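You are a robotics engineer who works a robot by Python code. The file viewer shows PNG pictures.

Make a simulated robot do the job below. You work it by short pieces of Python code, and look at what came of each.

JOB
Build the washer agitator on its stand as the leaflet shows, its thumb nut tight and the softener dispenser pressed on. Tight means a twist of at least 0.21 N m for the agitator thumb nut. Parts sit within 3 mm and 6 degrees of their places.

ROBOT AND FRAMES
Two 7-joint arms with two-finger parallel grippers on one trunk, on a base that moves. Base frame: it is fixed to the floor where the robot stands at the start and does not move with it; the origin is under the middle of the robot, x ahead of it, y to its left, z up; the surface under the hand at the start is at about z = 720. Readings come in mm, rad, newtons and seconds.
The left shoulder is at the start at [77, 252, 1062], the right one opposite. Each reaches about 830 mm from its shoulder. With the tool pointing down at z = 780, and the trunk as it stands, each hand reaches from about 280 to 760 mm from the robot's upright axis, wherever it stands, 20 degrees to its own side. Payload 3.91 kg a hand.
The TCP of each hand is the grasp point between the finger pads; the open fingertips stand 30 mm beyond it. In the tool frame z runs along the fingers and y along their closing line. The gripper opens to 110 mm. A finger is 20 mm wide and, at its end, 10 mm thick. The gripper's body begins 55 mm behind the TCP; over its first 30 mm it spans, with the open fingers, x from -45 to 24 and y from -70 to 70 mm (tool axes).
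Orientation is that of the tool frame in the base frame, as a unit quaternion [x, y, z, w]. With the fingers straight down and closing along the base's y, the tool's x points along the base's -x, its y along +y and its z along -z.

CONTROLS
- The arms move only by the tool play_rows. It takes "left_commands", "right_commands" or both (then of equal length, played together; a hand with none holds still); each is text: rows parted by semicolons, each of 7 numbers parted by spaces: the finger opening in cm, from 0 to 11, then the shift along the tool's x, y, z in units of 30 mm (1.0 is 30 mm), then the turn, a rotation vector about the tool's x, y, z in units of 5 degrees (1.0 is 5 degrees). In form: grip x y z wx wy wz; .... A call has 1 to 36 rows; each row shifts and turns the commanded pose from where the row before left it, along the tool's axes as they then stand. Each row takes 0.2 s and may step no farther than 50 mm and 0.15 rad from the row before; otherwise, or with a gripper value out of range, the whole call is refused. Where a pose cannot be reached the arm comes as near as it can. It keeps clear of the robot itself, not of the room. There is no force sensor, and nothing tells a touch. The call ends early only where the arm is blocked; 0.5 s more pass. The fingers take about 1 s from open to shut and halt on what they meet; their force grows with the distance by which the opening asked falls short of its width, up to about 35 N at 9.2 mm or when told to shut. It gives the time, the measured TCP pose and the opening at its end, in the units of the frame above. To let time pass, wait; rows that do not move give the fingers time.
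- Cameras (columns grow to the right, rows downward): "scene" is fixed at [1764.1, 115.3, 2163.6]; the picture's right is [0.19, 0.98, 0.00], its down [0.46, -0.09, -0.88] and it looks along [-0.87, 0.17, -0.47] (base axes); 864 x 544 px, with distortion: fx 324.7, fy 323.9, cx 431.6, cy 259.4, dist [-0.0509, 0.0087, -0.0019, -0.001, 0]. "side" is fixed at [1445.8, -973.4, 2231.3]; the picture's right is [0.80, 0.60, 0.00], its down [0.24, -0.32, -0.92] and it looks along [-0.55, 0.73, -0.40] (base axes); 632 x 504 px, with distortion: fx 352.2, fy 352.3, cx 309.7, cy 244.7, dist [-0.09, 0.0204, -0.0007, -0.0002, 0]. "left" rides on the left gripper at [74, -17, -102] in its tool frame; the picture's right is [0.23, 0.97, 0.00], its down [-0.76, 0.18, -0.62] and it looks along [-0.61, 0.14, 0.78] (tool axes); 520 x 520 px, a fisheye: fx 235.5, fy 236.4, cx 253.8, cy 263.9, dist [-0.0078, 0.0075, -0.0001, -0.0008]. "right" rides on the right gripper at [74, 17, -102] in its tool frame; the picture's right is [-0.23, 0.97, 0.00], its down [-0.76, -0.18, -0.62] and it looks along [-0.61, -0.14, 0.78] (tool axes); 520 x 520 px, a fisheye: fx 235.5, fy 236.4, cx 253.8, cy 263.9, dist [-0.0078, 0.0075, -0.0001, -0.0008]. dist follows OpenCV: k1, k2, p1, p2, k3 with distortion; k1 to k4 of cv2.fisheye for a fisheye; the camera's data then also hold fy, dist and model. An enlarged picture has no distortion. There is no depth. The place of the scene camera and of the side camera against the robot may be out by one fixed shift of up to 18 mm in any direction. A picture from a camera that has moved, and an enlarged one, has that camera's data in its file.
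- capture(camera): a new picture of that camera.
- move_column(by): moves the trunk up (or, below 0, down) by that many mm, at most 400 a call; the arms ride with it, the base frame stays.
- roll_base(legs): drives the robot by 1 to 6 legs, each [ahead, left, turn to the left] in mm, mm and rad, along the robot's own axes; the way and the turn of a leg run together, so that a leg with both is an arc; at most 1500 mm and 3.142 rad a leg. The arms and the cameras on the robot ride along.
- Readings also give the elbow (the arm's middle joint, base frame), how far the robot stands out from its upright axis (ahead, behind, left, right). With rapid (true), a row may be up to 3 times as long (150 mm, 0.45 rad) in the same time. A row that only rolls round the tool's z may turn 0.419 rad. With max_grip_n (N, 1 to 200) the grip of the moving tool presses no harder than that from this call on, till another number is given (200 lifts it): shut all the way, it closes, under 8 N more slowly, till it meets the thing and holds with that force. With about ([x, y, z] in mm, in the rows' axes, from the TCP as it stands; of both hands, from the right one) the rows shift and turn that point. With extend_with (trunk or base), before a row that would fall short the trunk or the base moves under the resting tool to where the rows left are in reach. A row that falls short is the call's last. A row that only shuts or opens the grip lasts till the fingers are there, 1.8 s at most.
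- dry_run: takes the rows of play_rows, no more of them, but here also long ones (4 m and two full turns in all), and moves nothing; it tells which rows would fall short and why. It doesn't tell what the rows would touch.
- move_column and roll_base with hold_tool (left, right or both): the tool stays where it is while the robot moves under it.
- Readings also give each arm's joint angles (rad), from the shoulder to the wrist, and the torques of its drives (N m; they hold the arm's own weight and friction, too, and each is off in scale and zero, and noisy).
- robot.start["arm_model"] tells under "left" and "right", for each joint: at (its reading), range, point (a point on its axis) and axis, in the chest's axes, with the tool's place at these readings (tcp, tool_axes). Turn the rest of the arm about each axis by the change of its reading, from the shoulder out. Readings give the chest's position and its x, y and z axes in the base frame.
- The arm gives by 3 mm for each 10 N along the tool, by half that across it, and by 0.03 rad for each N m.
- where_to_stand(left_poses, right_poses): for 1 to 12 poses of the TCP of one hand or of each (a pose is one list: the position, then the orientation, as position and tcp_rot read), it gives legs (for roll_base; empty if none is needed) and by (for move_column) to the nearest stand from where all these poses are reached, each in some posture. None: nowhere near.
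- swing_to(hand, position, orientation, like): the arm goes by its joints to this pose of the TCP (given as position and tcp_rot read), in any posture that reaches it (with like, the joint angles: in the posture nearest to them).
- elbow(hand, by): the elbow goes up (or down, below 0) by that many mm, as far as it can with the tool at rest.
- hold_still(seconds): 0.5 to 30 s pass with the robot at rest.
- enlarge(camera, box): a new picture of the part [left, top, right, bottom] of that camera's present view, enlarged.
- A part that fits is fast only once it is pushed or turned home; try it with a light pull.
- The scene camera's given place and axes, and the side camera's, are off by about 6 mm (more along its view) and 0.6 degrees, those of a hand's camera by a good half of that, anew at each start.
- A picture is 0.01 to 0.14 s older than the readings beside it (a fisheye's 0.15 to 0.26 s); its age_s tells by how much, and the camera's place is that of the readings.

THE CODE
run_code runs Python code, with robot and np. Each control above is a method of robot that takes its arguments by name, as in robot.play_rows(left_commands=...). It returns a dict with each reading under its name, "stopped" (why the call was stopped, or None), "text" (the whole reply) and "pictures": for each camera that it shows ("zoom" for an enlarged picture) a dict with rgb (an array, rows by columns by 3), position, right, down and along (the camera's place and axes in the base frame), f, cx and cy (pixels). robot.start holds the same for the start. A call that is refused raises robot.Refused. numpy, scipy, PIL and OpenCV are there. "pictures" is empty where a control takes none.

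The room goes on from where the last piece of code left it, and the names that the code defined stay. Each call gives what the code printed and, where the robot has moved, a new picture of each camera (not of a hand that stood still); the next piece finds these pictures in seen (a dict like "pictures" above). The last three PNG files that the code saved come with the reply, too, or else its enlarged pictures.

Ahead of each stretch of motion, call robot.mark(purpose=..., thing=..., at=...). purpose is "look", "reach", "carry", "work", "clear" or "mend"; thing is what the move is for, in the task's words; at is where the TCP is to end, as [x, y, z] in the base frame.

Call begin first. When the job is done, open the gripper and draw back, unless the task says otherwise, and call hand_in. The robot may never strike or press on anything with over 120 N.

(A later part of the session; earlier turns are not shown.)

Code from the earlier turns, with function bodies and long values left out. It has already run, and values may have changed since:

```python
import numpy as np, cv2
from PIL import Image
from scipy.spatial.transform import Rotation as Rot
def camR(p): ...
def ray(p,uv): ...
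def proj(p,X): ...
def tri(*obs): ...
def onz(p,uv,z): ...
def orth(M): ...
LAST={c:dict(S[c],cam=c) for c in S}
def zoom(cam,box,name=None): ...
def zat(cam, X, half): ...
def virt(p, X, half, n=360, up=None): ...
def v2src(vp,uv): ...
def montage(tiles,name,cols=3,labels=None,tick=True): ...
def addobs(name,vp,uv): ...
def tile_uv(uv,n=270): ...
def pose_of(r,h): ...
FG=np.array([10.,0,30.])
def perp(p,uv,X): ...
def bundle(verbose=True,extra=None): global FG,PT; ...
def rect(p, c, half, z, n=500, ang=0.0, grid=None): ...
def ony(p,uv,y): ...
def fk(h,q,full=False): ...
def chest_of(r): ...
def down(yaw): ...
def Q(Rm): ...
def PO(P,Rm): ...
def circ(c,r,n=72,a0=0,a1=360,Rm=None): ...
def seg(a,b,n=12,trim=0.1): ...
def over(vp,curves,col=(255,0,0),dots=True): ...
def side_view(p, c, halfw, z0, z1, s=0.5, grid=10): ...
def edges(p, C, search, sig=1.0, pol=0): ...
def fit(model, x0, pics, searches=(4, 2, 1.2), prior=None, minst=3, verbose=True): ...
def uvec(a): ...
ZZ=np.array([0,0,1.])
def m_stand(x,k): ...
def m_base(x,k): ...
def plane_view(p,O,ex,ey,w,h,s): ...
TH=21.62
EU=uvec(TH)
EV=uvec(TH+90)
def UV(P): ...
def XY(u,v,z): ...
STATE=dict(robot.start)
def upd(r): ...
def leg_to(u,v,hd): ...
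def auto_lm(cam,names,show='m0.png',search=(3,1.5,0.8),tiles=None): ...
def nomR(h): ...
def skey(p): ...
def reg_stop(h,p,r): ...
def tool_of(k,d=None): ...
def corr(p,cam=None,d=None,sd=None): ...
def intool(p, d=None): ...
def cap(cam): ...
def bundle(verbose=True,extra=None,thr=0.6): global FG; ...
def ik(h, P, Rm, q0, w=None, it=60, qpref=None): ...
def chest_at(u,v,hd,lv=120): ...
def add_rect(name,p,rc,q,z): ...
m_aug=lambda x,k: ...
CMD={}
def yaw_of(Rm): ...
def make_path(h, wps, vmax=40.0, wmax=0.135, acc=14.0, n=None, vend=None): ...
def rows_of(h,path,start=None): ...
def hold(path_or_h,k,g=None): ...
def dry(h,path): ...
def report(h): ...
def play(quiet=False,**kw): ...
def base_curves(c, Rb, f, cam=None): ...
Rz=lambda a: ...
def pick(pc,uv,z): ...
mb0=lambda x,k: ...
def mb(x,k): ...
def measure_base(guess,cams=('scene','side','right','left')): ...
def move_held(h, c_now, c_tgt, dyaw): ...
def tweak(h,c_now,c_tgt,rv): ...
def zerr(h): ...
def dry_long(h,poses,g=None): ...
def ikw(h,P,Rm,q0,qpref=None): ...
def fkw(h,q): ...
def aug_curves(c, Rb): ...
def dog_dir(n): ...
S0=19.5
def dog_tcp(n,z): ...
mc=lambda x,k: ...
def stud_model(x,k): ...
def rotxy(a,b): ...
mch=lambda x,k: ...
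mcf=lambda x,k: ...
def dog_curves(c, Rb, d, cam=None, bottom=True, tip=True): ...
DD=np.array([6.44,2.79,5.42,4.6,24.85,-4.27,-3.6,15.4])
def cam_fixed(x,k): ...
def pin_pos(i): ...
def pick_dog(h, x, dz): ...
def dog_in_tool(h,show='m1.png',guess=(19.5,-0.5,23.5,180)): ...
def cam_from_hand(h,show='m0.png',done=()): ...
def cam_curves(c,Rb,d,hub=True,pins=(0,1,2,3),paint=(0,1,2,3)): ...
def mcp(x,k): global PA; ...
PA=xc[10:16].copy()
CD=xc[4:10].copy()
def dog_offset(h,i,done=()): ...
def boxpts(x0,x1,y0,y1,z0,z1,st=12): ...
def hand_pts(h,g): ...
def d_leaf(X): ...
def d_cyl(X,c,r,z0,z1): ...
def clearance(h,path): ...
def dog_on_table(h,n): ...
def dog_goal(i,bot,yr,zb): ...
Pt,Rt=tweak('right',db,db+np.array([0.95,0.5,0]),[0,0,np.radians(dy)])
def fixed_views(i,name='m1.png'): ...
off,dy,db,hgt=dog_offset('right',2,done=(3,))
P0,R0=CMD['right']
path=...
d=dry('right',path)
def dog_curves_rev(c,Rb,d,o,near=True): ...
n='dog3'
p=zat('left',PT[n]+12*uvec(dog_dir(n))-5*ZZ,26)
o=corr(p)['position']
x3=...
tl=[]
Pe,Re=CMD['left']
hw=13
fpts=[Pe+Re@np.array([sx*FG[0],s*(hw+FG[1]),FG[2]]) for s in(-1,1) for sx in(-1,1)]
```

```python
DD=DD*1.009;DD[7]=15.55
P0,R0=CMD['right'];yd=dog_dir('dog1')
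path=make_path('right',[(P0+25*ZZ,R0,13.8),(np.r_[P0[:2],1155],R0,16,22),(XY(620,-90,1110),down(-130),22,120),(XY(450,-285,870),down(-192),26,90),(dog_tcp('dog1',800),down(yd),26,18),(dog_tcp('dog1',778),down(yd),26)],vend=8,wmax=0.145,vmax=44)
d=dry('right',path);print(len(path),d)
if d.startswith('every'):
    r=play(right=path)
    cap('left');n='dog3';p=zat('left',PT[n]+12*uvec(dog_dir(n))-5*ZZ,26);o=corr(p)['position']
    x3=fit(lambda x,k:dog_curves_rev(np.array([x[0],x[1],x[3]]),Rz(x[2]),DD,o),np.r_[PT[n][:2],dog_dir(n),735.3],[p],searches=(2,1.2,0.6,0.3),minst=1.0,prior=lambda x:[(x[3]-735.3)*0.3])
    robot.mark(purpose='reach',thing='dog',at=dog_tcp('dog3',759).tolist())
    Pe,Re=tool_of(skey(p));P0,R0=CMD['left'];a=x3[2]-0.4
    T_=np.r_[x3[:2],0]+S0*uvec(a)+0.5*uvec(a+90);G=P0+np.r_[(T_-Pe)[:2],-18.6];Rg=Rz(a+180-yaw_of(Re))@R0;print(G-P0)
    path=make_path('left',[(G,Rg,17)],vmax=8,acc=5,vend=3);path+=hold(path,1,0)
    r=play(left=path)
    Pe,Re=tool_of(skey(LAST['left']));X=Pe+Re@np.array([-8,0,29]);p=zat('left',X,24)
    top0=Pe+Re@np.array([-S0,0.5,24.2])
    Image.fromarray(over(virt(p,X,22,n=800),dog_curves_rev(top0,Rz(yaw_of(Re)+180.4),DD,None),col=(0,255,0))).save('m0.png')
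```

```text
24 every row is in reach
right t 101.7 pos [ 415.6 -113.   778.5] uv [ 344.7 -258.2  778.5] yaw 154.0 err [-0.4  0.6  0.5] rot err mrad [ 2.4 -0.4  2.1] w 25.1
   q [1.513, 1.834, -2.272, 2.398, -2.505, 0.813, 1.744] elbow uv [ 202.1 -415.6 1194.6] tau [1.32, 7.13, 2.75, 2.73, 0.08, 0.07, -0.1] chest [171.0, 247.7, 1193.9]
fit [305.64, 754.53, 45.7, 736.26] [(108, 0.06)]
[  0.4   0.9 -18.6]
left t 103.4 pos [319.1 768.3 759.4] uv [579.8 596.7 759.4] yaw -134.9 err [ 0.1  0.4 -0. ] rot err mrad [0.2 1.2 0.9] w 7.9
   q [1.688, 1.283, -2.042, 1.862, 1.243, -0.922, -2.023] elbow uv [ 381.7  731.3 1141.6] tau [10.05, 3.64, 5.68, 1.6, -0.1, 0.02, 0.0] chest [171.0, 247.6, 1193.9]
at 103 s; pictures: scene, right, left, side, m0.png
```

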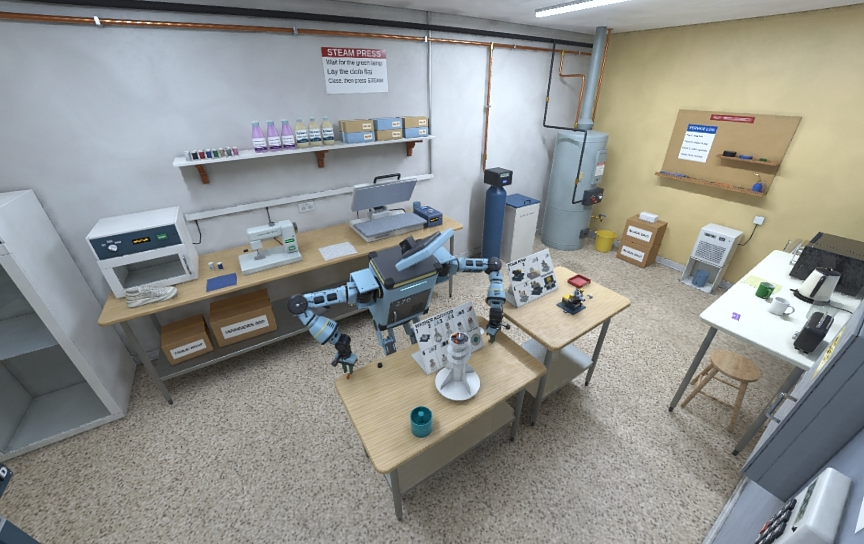

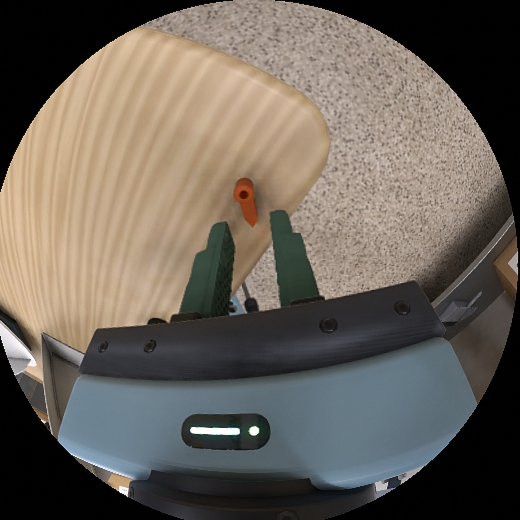

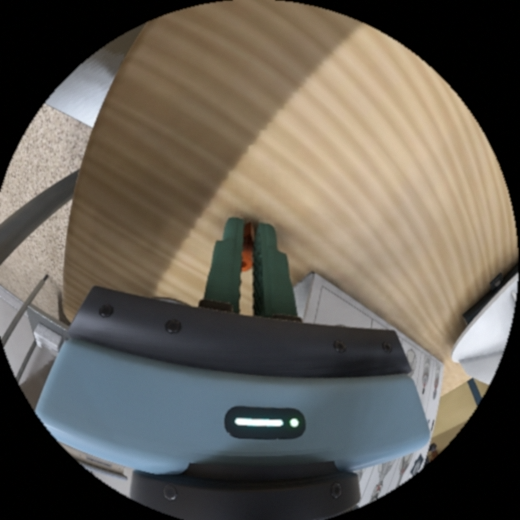

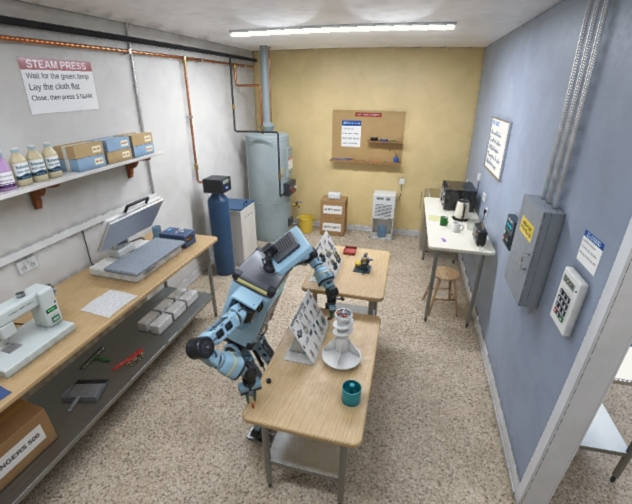

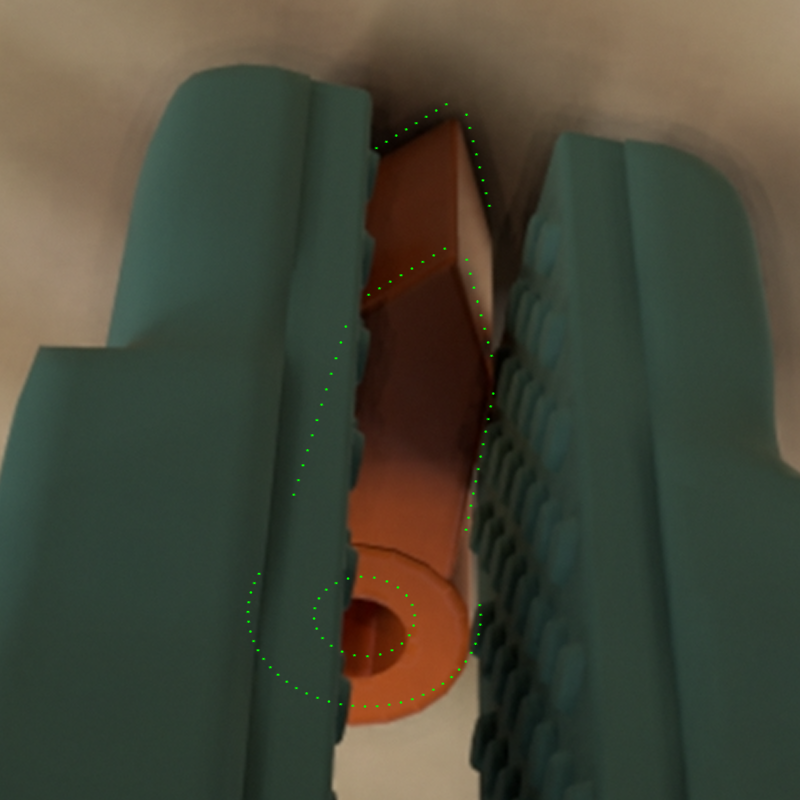

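```python
def dog_in_tool_rev(h,show='m1.png'):
    Pe,Re=tool_of(skey(LAST[h]));X=Pe+Re@np.array([-8,0,29]);p=zat(h,X,24);d=DD
    def m(x,k):
        c=np.array(x[:3]);Rb=Rz(x[3])@rotxy(x[4],x[5]);f=lambda s,n,z=0:c+Rb@np.array([s,n,z])
        return [circ(c,d[0],24,180,300,Rm=Rb),circ(c,d[1],18,180,350,Rm=Rb),seg(f(7,d[5]),f(17.4,d[6]),12),seg(f(20.2,d[3]),f(d[4],0),8,0.15),seg(f(17.4,d[6]),f(d[4],0),8,0.15),
            seg(f(20.2,d[3],-15.8),f(d[4],0,-15.8),8,0.15),seg(f(17.4,d[6],-15.8),f(d[4],0,-15.8),8,0.15),seg(f(d[4],0,0),f(d[4],0,-15.8),10)]
    x0=np.r_[Pe+Re@np.array([-20.5,0.3,23.8]),yaw_of(Re)+181.5,0,0];z0=x0[2]
    x=fit(m,x0,[p],searches=(0.8,0.5,0.3),minst=0.7,prior=lambda x:[x[4]*0.2,x[5]*0.2,(x[2]-z0)*0.3])
    Rb=Rz(x[3])@rotxy(x[4],x[5]);top=Re.T@(x[:3]-Pe);bot=Re.T@(x[:3]-Rb@(15.8*ZZ)-Pe);yr=(x[3]-yaw_of(Re))%360
    print('hole top in tool',np.round(top,2).tolist(),'bottom',np.round(bot,2).tolist(),'yaw rel',round(yr,2))
    if show: Image.fromarray(over(virt(p,X,22,n=700),m(x,0),col=(0,255,0))).save(show)
    return top,bot,yr
top,bot,yr=dog_in_tool_rev('left',show='m2.png')
Pg,Rg=dog_goal(0,bot,yr,1067.5)
robot.mark(purpose='carry',thing='dog',at=(Pg-16.5*ZZ).tolist())
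P0,R0=CMD['left']
path=make_path('left',[(P0+200*ZZ+15*EU,down(-130),0,100),(XY(690,440,1150),down(-100),0,100),(np.r_[Pg[:2],1150],Rg,0,22),(Pg,Rg,0)],vend=4,wmax=0.145,vmax=44)
d=dry('left',path);print(len(path),d);clearance('left',path)
if d.startswith('every'): r=play(left=path)
def dog_offset(h,i,done=(),rev=False):
    top,bot,yr=(dog_in_tool_rev if rev else dog_in_tool)(h,show=None);xk,p=cam_from_hand(h,show=None,done=done)
    Pe,Re=tool_of(skey(LAST[h]));Rb=rotxy(xk[4],xk[5])@Rz(xk[3])
    pin=xk[:3]+Rb@(CD[4]*uvec(90*i)+11*ZZ);db=Pe+Re@bot;dy=(xk[3]+90*i+PA[0]-yaw_of(Re)-yr+180)%360-180
    print('pin top - dog bottom',np.round(pin-db,2).tolist(),'yaw to go',round(dy,2),'height over plate',round(db[2]-xk[2],2))
    cap('scene');cap('side')
    return pin-db,dy,db,db[2]-xk[2]
def fixed_views(i,name='m1.png'):
    X=pin_pos(i)+15*ZZ
    montage([side_view(zat(c,X,50),pin_pos(i),22,1040,1092,s=0.08,grid=5) for c in('scene','side')],name,cols=2)
off,dy,db,hgt=dog_offset('left',0,done=(2,3),rev=True);fixed_views(0)
xk,p=cam_from_hand('left',show='m0.png',done=(2,3))
```

```text
fit [304.82, 753.68, 735.86, 44.75, -0.03, 0.16] [(90, 0.05)]
hole top in tool [-20.45, 0.2, 23.5] bottom [-20.46, 0.22, 39.3] yaw rel 179.62
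23 every row is in reach
min clearance: hand-leaflet, arm-leaflet, stud, auger [32.7 48.6 14.2 17.8] at rows [ 0  0 20 22] of 23
left t 108.3 pos [ 624.4  497.  1105.2] uv [ 763.6  232.  1105.2] yaw -78.3 err [ 0.6  0.7 -1.6] rot err mrad [-1.4 -1.8  0.4] w 7.8
   q [2.218, 0.283, -1.679, 1.335, 1.84, -1.604, -0.703] elbow uv [ 584.6  482.7 1273.7] tau [20.08, 0.91, 7.09, -1.21, -0.14, 0.06, 0.03] chest [170.9, 247.3, 1196.6]
fit [628.8, 476.98, 1081.75, 101.69, -0.89, -2.01] [(80, 0.04)]
hole top in tool [-20.46, 0.22, 23.46] bottom [-20.12, 0.34, 39.26] yaw rel 180.04
fit [600.8, 464.95, 1048.29, 21.54, -0.02, 0.02] [(169, 0.08)]
pin top - dog bottom [-1.12, -1.73, -6.67] yaw to go -0.31 height over plate 17.66
fit [600.79, 464.96, 1048.32, 21.49, -0.01, 0.02] [(172, 0.07)]
at 108 s; pictures: scene, left, side, m2.png, m1.png, m0.png
```

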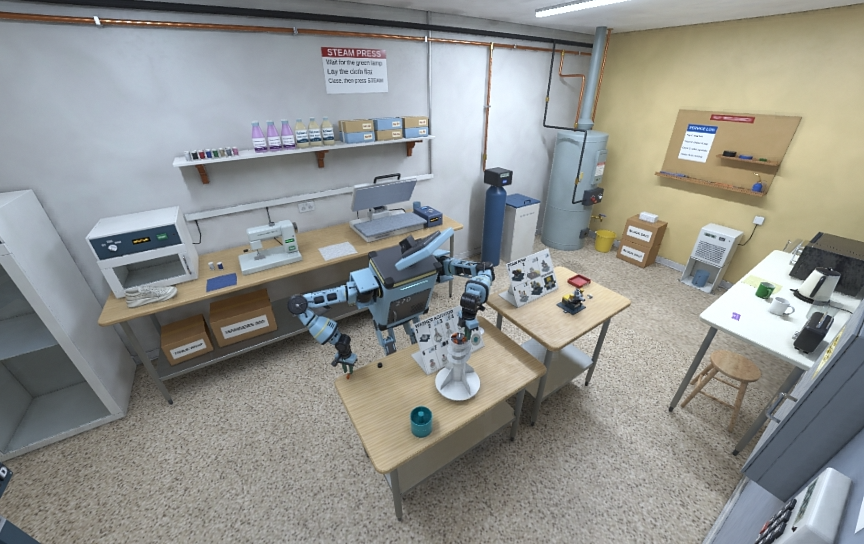

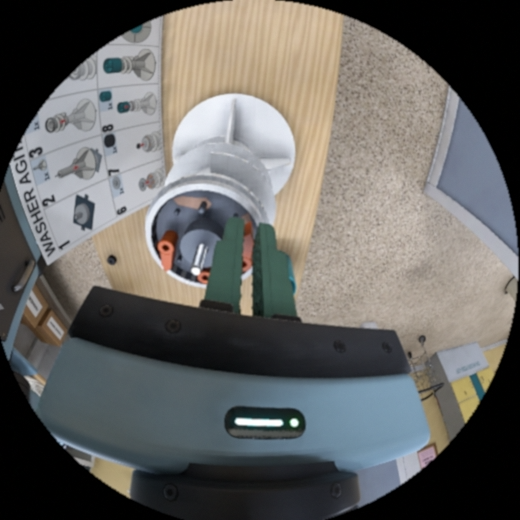

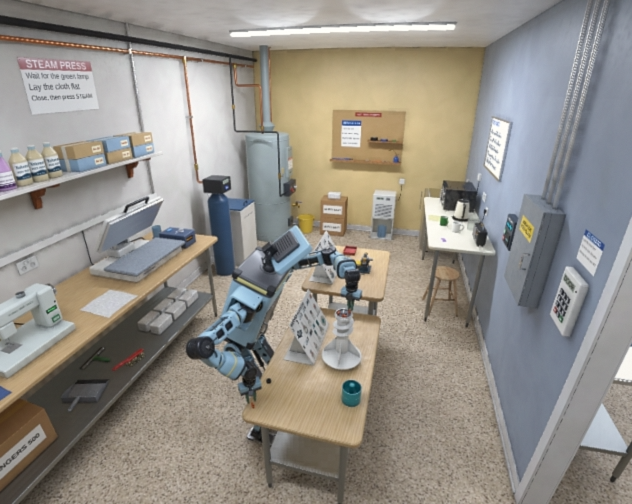

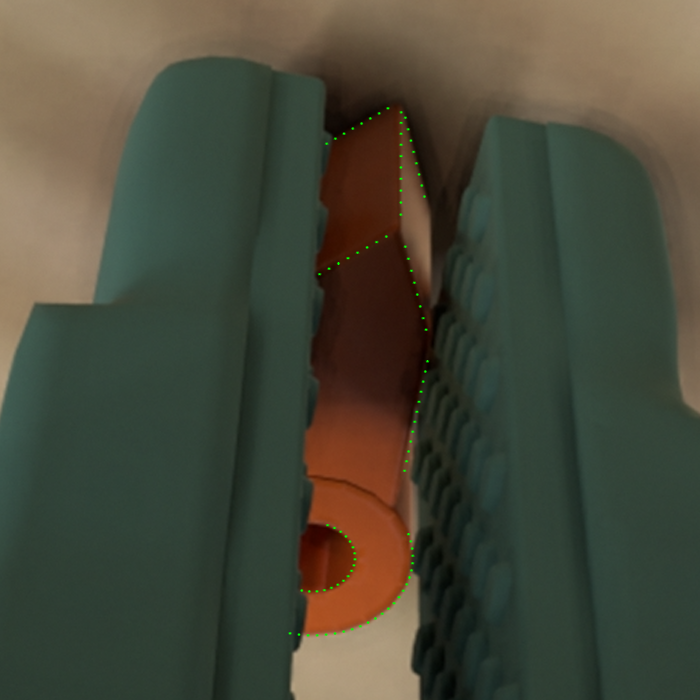

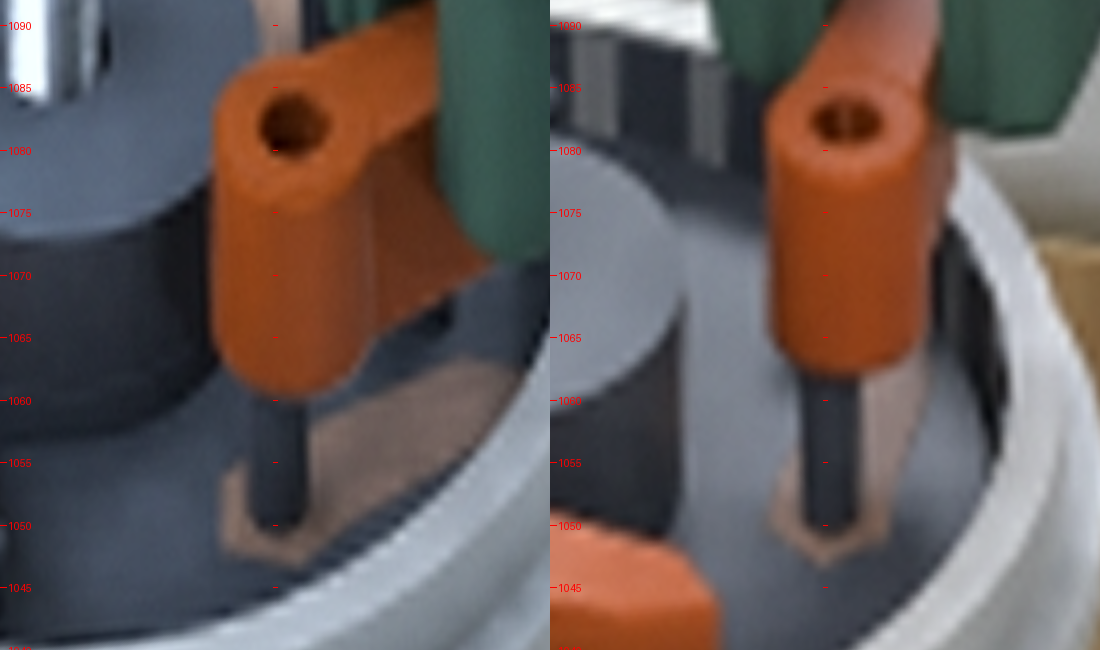

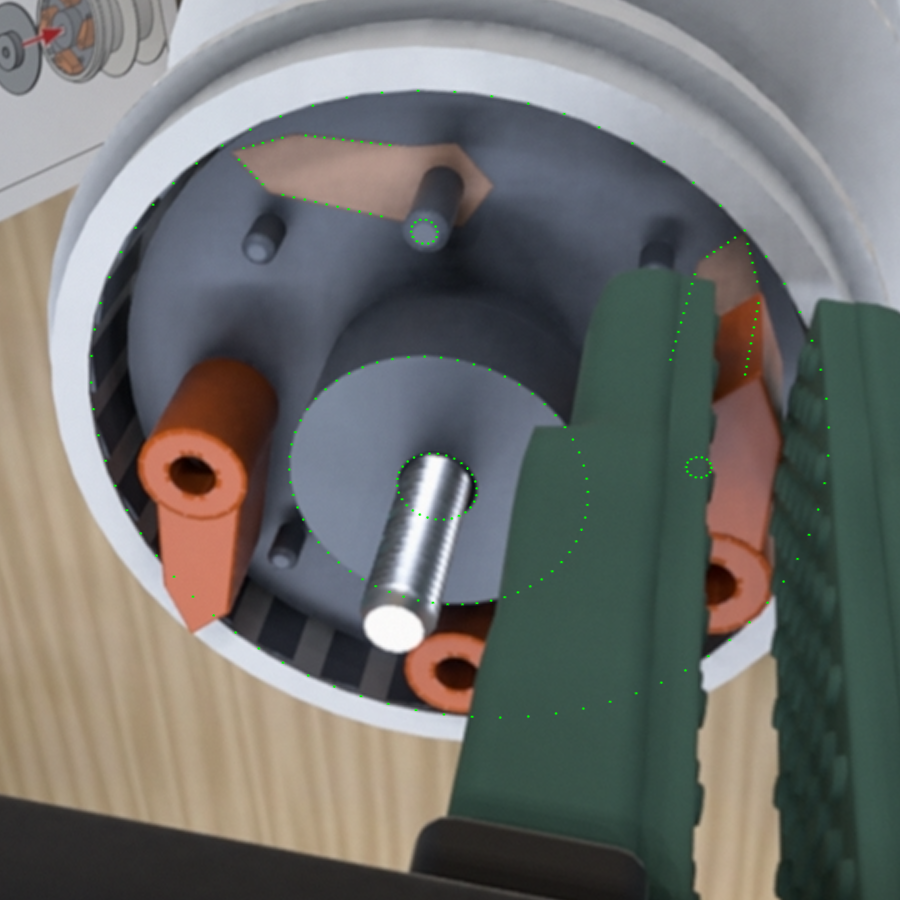

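```python
Pt,Rt=tweak('left',db,db+np.array([-1.08,-0.9,0]),[0,0,np.radians(-0.2)])
r=play(left=make_path('left',[(Pt-1.5*ZZ,Rt,0,1.2),(Pt-8.5*ZZ,Rt,0)],vmax=2.5,acc=2))
off,dy,db,hgt=dog_offset('left',0,done=(2,3),rev=True);fixed_views(0)
```

```text
left t 109.7 pos [ 623.1  495.6 1098. ] uv [ 761.9  231.1 1098. ] yaw -78.4 err [ 0.4  0.1 -0.3] rot err mrad [-2.5 -1.8  3. ] w 7.8
   q [2.206, 0.286, -1.681, 1.349, 1.827, -1.592, -0.695] elbow uv [ 582.8  483.6 1274.8] tau [19.74, 0.11, 7.1, -1.6, -0.09, 0.0, 0.01] chest [170.9, 247.4, 1196.6]
fit [627.51, 475.48, 1074.59, 101.73, -1.04, -1.78] [(77, 0.03)]
hole top in tool [-20.49, 0.23, 23.5] bottom [-20.17, 0.37, 39.29] yaw rel 180.13
fit [600.25, 464.56, 1050.56, 21.5, -0.01, 0.02] [(166, 0.11)]
pin top - dog bottom [-0.4, -0.61, 2.76] yaw to go -0.39 height over plate 8.23
at 110 s; pictures: scene, left, side, m1.png
```

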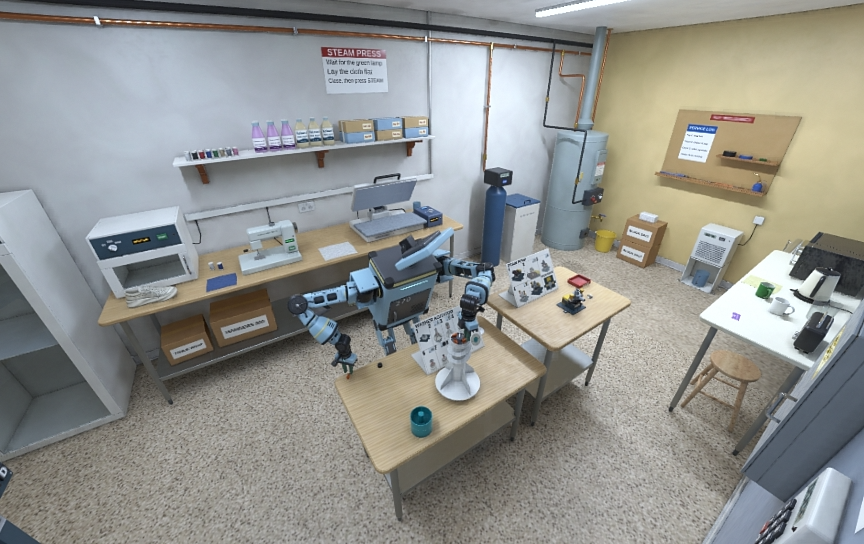

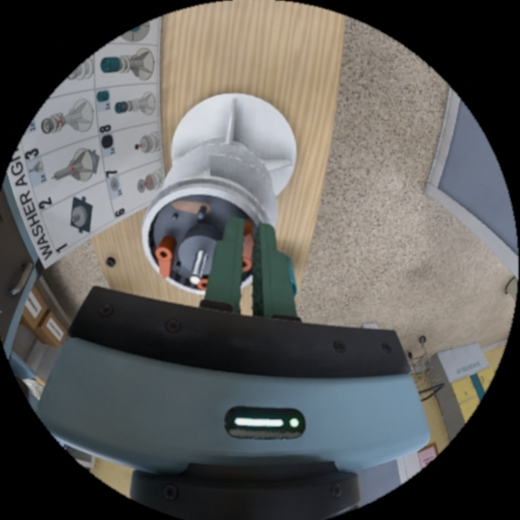

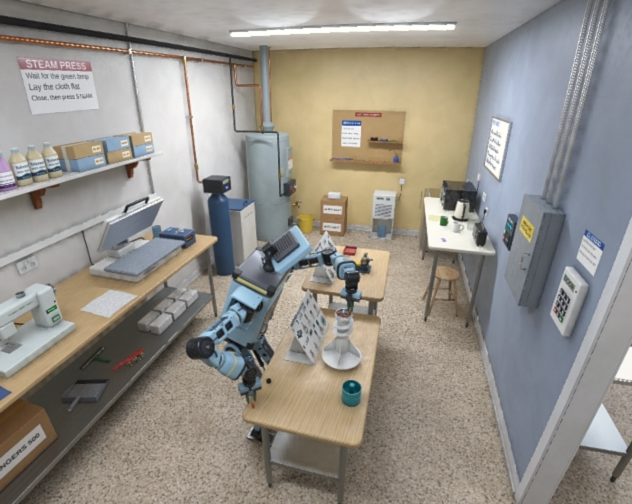

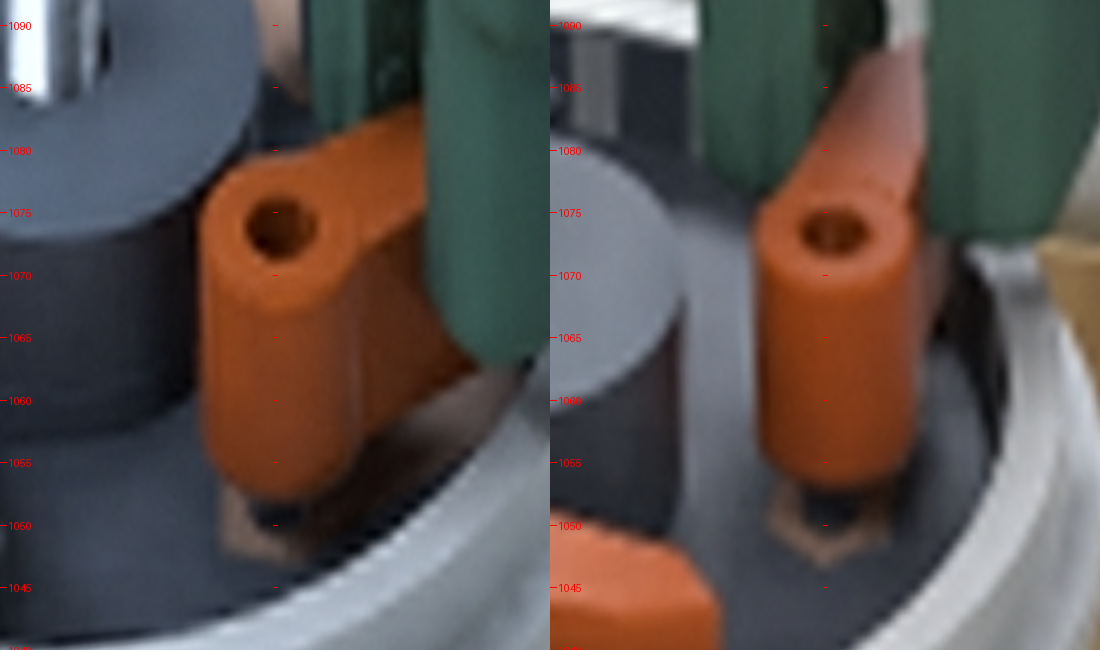

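```python
P0,R0=CMD['left']
r=play(left=make_path('left',[(P0+np.array([-0.15,-0.2,-6.7]),R0,0)],vmax=2.5,acc=2))
off,dy,db,hgt=dog_offset('left',0,done=(2,3),rev=True);fixed_views(0)
if abs(dy)<2 and hgt<3:
    robot.mark(purpose='clear',thing='dog',at=[623,495.4,1150])
    P0,R0=CMD['left'];r=play(left=[(P0+0.4*ZZ,R0,13.5)],quiet=True)
    xk,p=cam_from_hand('left',show='m2.png',done=(0,2,3));t_,b_,y_=dog_in_tool_rev('left',show=None)
    Pe,Re=tool_of(skey(LAST['left']));print('dog yaw vs mark',yaw_of(Re)+y_-(xk[3]+PA[0]),STATE['left_gripper_width'])
RW=Rot.from_rotvec(-np.radians(10)*EU).as_matrix()@down(TH-90);print(RW[:,2],UV(RW[:,2]))
WP=np.r_[PT['washer'][:2],0]
def tip_pose(X,Rm): return np.array(X,float)-30*Rm[:,2]
P0,R0=CMD['left']
path=make_path('left',[(P0+25*ZZ,R0,13.5),(np.r_[P0[:2],1155],R0,16,22),(XY(670,520,1100),down(-72),36,110),(XY(520,650,880),RW,48,90),(tip_pose(WP+785*ZZ,RW)+8*EV,RW,48,25),(tip_pose(WP+750*ZZ,RW),RW,48)],vend=6,wmax=0.145,vmax=44)
d=dry('left',path);print(len(path),d);clearance('left',path)
```

```text
left t 110.7 pos [ 623.   495.1 1090.8] uv [ 761.6  230.7 1090.8] yaw -78.3 err [ 0.4 -0.2 -0.8] rot err mrad [-2.4 -2.1  4. ] w 7.8
   q [2.196, 0.29, -1.684, 1.361, 1.82, -1.581, -0.686] elbow uv [ 584.   486.8 1269.9] tau [19.66, 0.68, 7.12, -1.34, -0.09, -0.02, -0.01] chest [170.9, 247.4, 1196.6]
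fit [627.37, 475.0, 1067.31, 101.7, -1.0, -1.86] [(78, 0.05)]
hole top in tool [-20.49, 0.2, 23.52] bottom [-20.16, 0.33, 39.32] yaw rel 180.04
fit [600.69, 464.66, 1049.57, 21.8, 0.03, 0.02] [(154, 0.11)]
pin top - dog bottom [0.13, 0.1, 9.05] yaw to go -0.05 height over plate 1.95
fit [600.89, 464.51, 1050.44, 21.84, 0.0, -0.01] [(138, 0.06)]
fit [627.4, 474.8, 1066.93, 101.66, 0.17, -0.84] [(81, 0.04)]
hole top in tool [-20.7, 0.25, 23.8] bottom [-20.53, 0.2, 39.6] yaw rel 180.0
dog yaw vs mark -0.026376427942452096 13.9
[ 0.1 -0.2 -1. ] [-0.  -0.2 -1. ]
23 every row is in reach
min clearance: hand-leaflet, arm-leaflet, stud, auger [43.5 33.2 12.  10.9] at rows [20 22  1  0] of 23
at 111 s; pictures: scene, left, side, m1.png, m2.png
```

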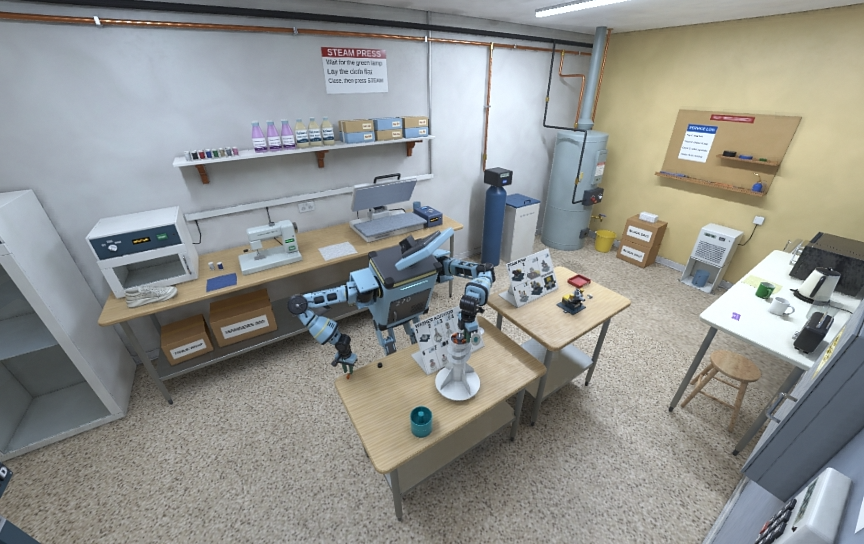

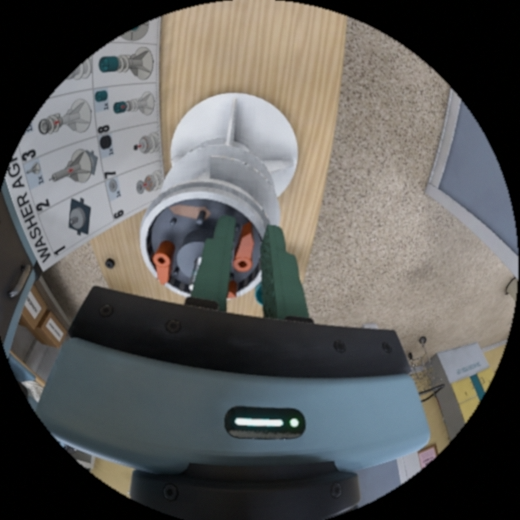

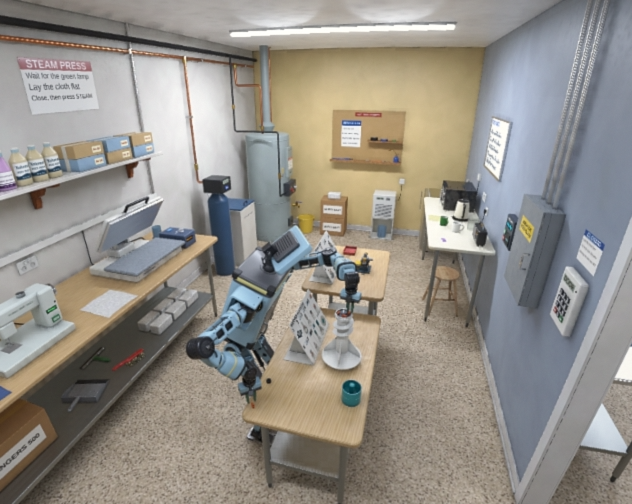

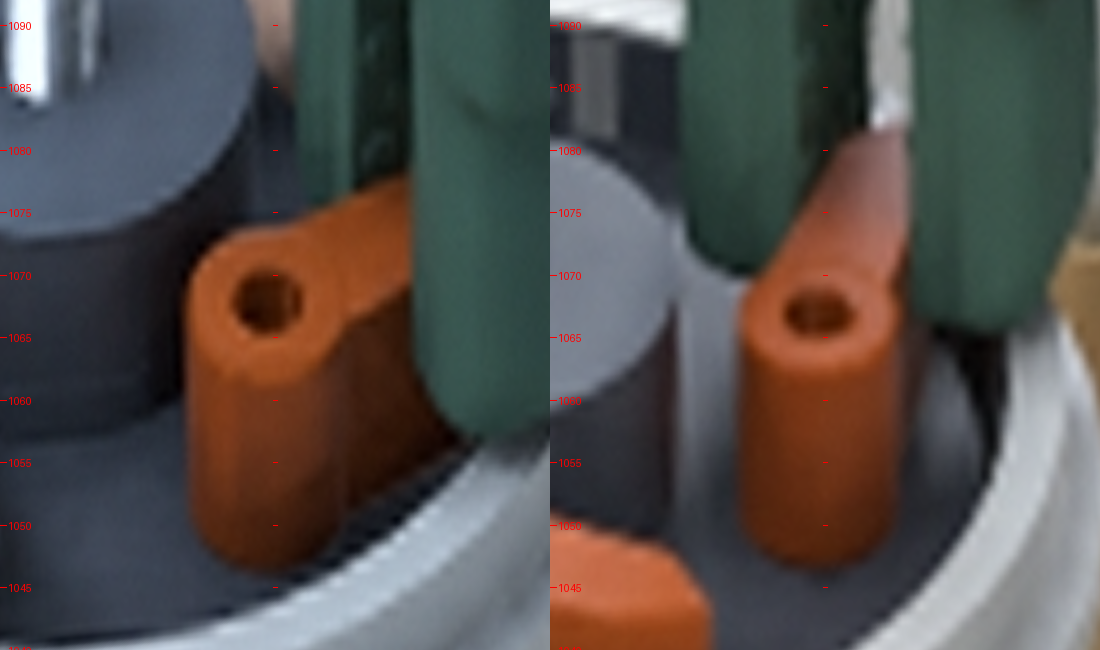

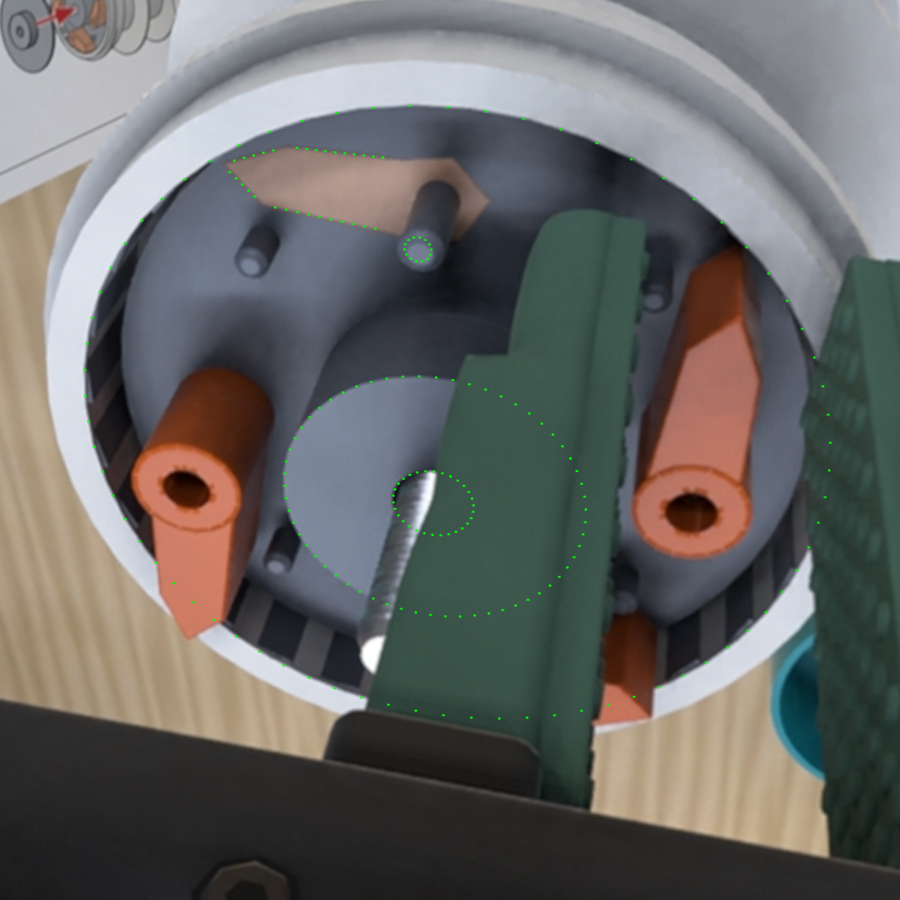

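```python
robot.mark(purpose='reach',thing='cover',at=tip_pose(WP+726*ZZ,RW).tolist())
r=play(left=path)
cap('right');x,it=dog_on_table('right','dog1')
robot.mark(purpose='reach',thing='dog',at=dog_tcp('dog1',759).tolist())
G,Rg=pick_dog('right',x,float(np.clip(it[2]-24.0,18.0,19.3)))
top,bot,yr=dog_in_tool('right',show='m2.png')
CY=21.6
Pg,Rg=dog_goal(1,bot,yr,1067.5)
P0,R0=CMD['right']
path=make_path('right',[(P0+42*ZZ,R0,0,20),(XY(450,-280,880),down(160),0,90),(XY(640,0,1150),down(180),0,120),(np.r_[Pg[:2],1150],Rg,0,22),(Pg,Rg,0)],vend=4,wmax=0.145,vmax=44)
d=dry('right',path);print(len(path),d);clearance('right',path)
robot.mark(purpose='carry',thing='dog',at=(Pg-16*ZZ).tolist())
if d.startswith('every') and 7<STATE['right_gripper_width']<10:
    r=play(right=path)
    off,dy,db,hgt=dog_offset('right',1,done=(0,2,3));fixed_views(1)
    xk,p=cam_from_hand('right',show='m0.png',done=(0,2,3))
```

```text
left t 116.2 pos [190.1 720.9 777.9] uv [442.3 600.2 777.9] yaw -68.3 err [-0.4 -0.2 -1.6] rot err mrad [1.7 1.4 1.7] w 48.1
   q [1.782, 1.691, -2.267, 2.154, 1.222, -0.782, -1.045] elbow uv [ 247.2  751.7 1172.6] tau [3.37, 1.96, 4.46, 2.52, 0.0, 0.07, 0.06] chest [170.9, 247.4, 1196.8]
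fit [433.29, -120.92, 154.22, 736.09] [(119, 0.04)]
dog1 in tool [19.3 -0.8 42.3] 0.2139600751004309 cmd z 778.0 read z 778.4559636983324
right t 118.0 pos [ 414.5 -115.1  759.7] uv [ 343.  -259.7  759.7] yaw 153.7 err [-1.5 -2.   0. ] rot err mrad [ 2.1 -0.4  0.7] w 8.0
   q [1.459, 1.751, -2.286, 2.342, -2.573, 0.764, 1.848] elbow uv [ 226.6 -417.7 1188.8] tau [1.21, 8.13, 1.73, 2.59, 0.0, -0.19, -0.02] chest [171.0, 247.4, 1196.4]
fit [431.9, -122.47, 734.86, 154.58, -0.46, 0.77] [(110, 0.06)]
hole top in tool [18.88, -1.01, 24.78] bottom [19.01, -1.05, 40.48] yaw rel 0.83
27 every row is in reach
min clearance: hand-leaflet, arm-leaflet, stud, auger [235.6 228.5  13.   19. ] at rows [11 26 24 26] of 27
right t 123.7 pos [ 571.   487.  1108.5] uv [ 710.2  242.4 1108.5] yaw -169.2 err [-1.  -1.2  0.5] rot err mrad [-3.2 -2.2  2.6] w 8.0
   q [2.15, -0.049, -1.522, 1.206, -1.388, 1.684, 1.461] elbow uv [ 594.1  -39.8 1258.1] tau [19.11, 3.71, 6.84, -1.67, -0.11, -0.16, -0.05] chest [170.5, 246.6, 1196.5]
fit [589.76, 491.39, 1084.22, -168.43, 0.02, 0.33] [(110, 0.04)]
hole top in tool [19.25, -0.91, 24.32] bottom [19.28, -0.96, 40.02] yaw rel 0.81
fit [601.54, 465.07, 1050.58, 22.78, 0.01, -1.48] [(148, 0.06)]
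pin top - dog bottom [0.35, 0.39, -7.11] yaw to go 1.05 height over plate 17.94
fit [601.55, 465.07, 1050.57, 22.82, 0.0, -1.54] [(146, 0.07)]
at 124 s; pictures: scene, right, left, side, m2.png, m1.png, m0.png
```

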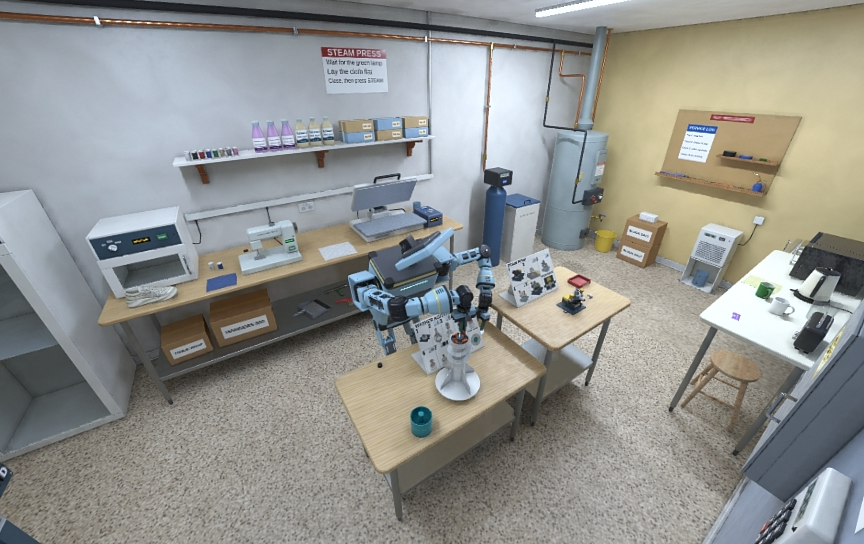

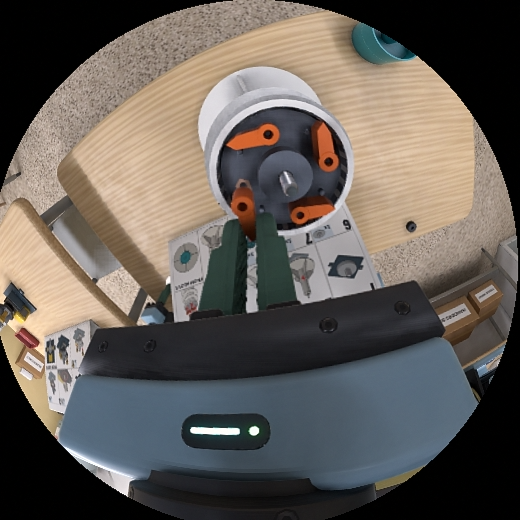

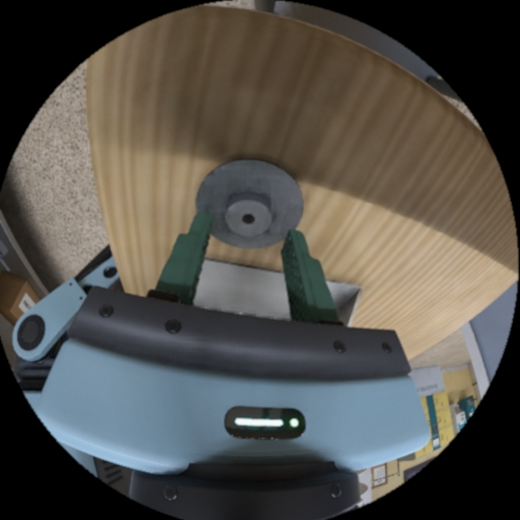

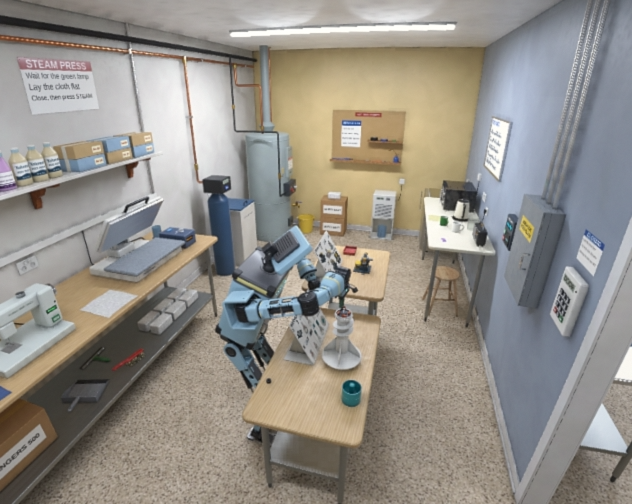

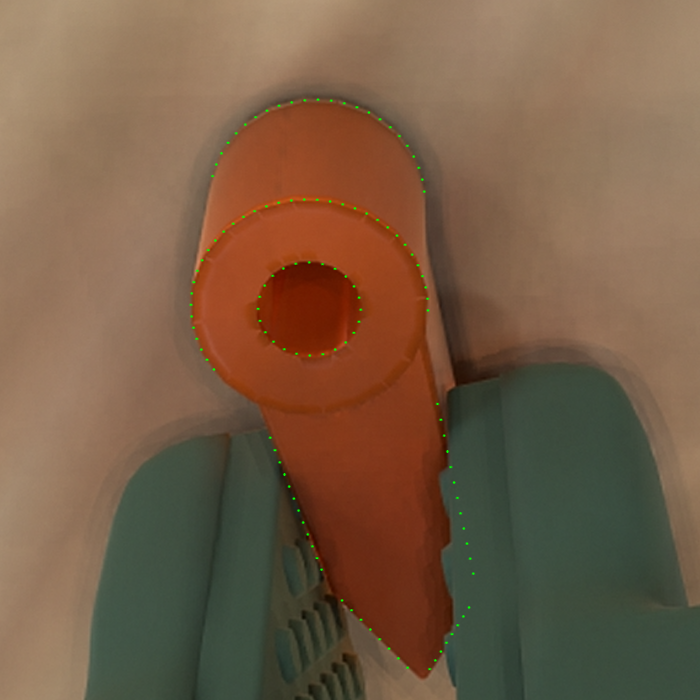

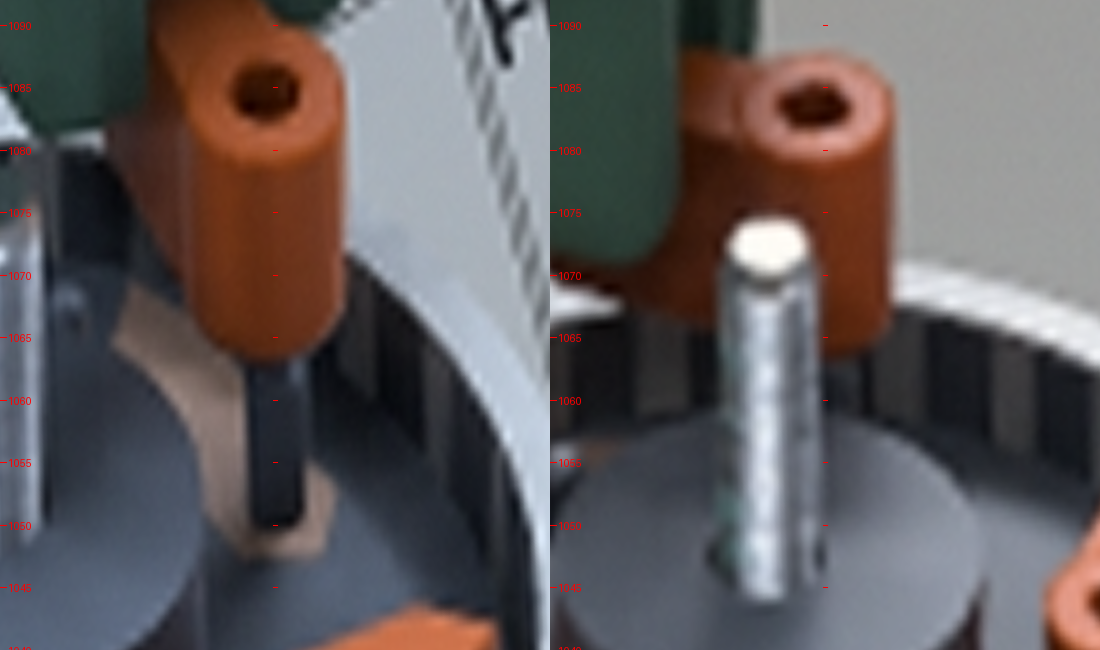

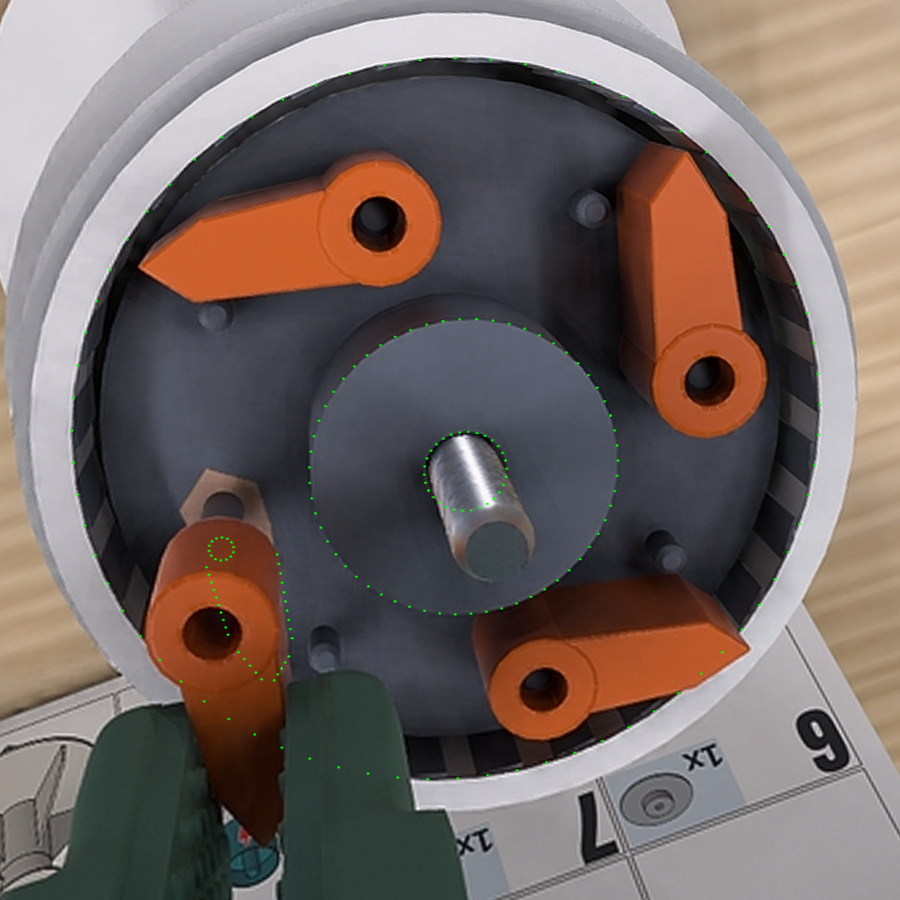

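```python
Pt,Rt=tweak('right',db,db+np.array([1.5,0.35,0]),[0,0,0])
r=play(right=make_path('right',[(Pt-2*ZZ,Rt,0,1.5),(Pt-9.5*ZZ,Rt,0)],vmax=2.5,acc=2))
top,bot,yr=dog_in_tool('right',show=None);cap('scene');cap('side');fixed_views(1)
```

```text
right t 125.2 pos [ 571.8  486.8 1097.9] uv [ 711.   241.9 1097.9] yaw -169.2 err [-1.6 -1.7 -0.5] rot err mrad [-2.4 -0.5  2.5] w 8.0
   q [2.135, -0.045, -1.531, 1.215, -1.398, 1.669, 1.461] elbow uv [ 592.2  -41.2 1254.8] tau [18.56, 2.71, 6.77, -2.41, 0.01, 0.07, -0.08] chest [170.4, 246.7, 1196.5]
fit [590.49, 491.26, 1073.45, -168.37, 0.25, 0.19] [(110, 0.04)]
hole top in tool [19.16, -0.96, 24.49] bottom [19.19, -0.96, 40.19] yaw rel 0.88
at 125 s; pictures: scene, right, side, m1.png
```

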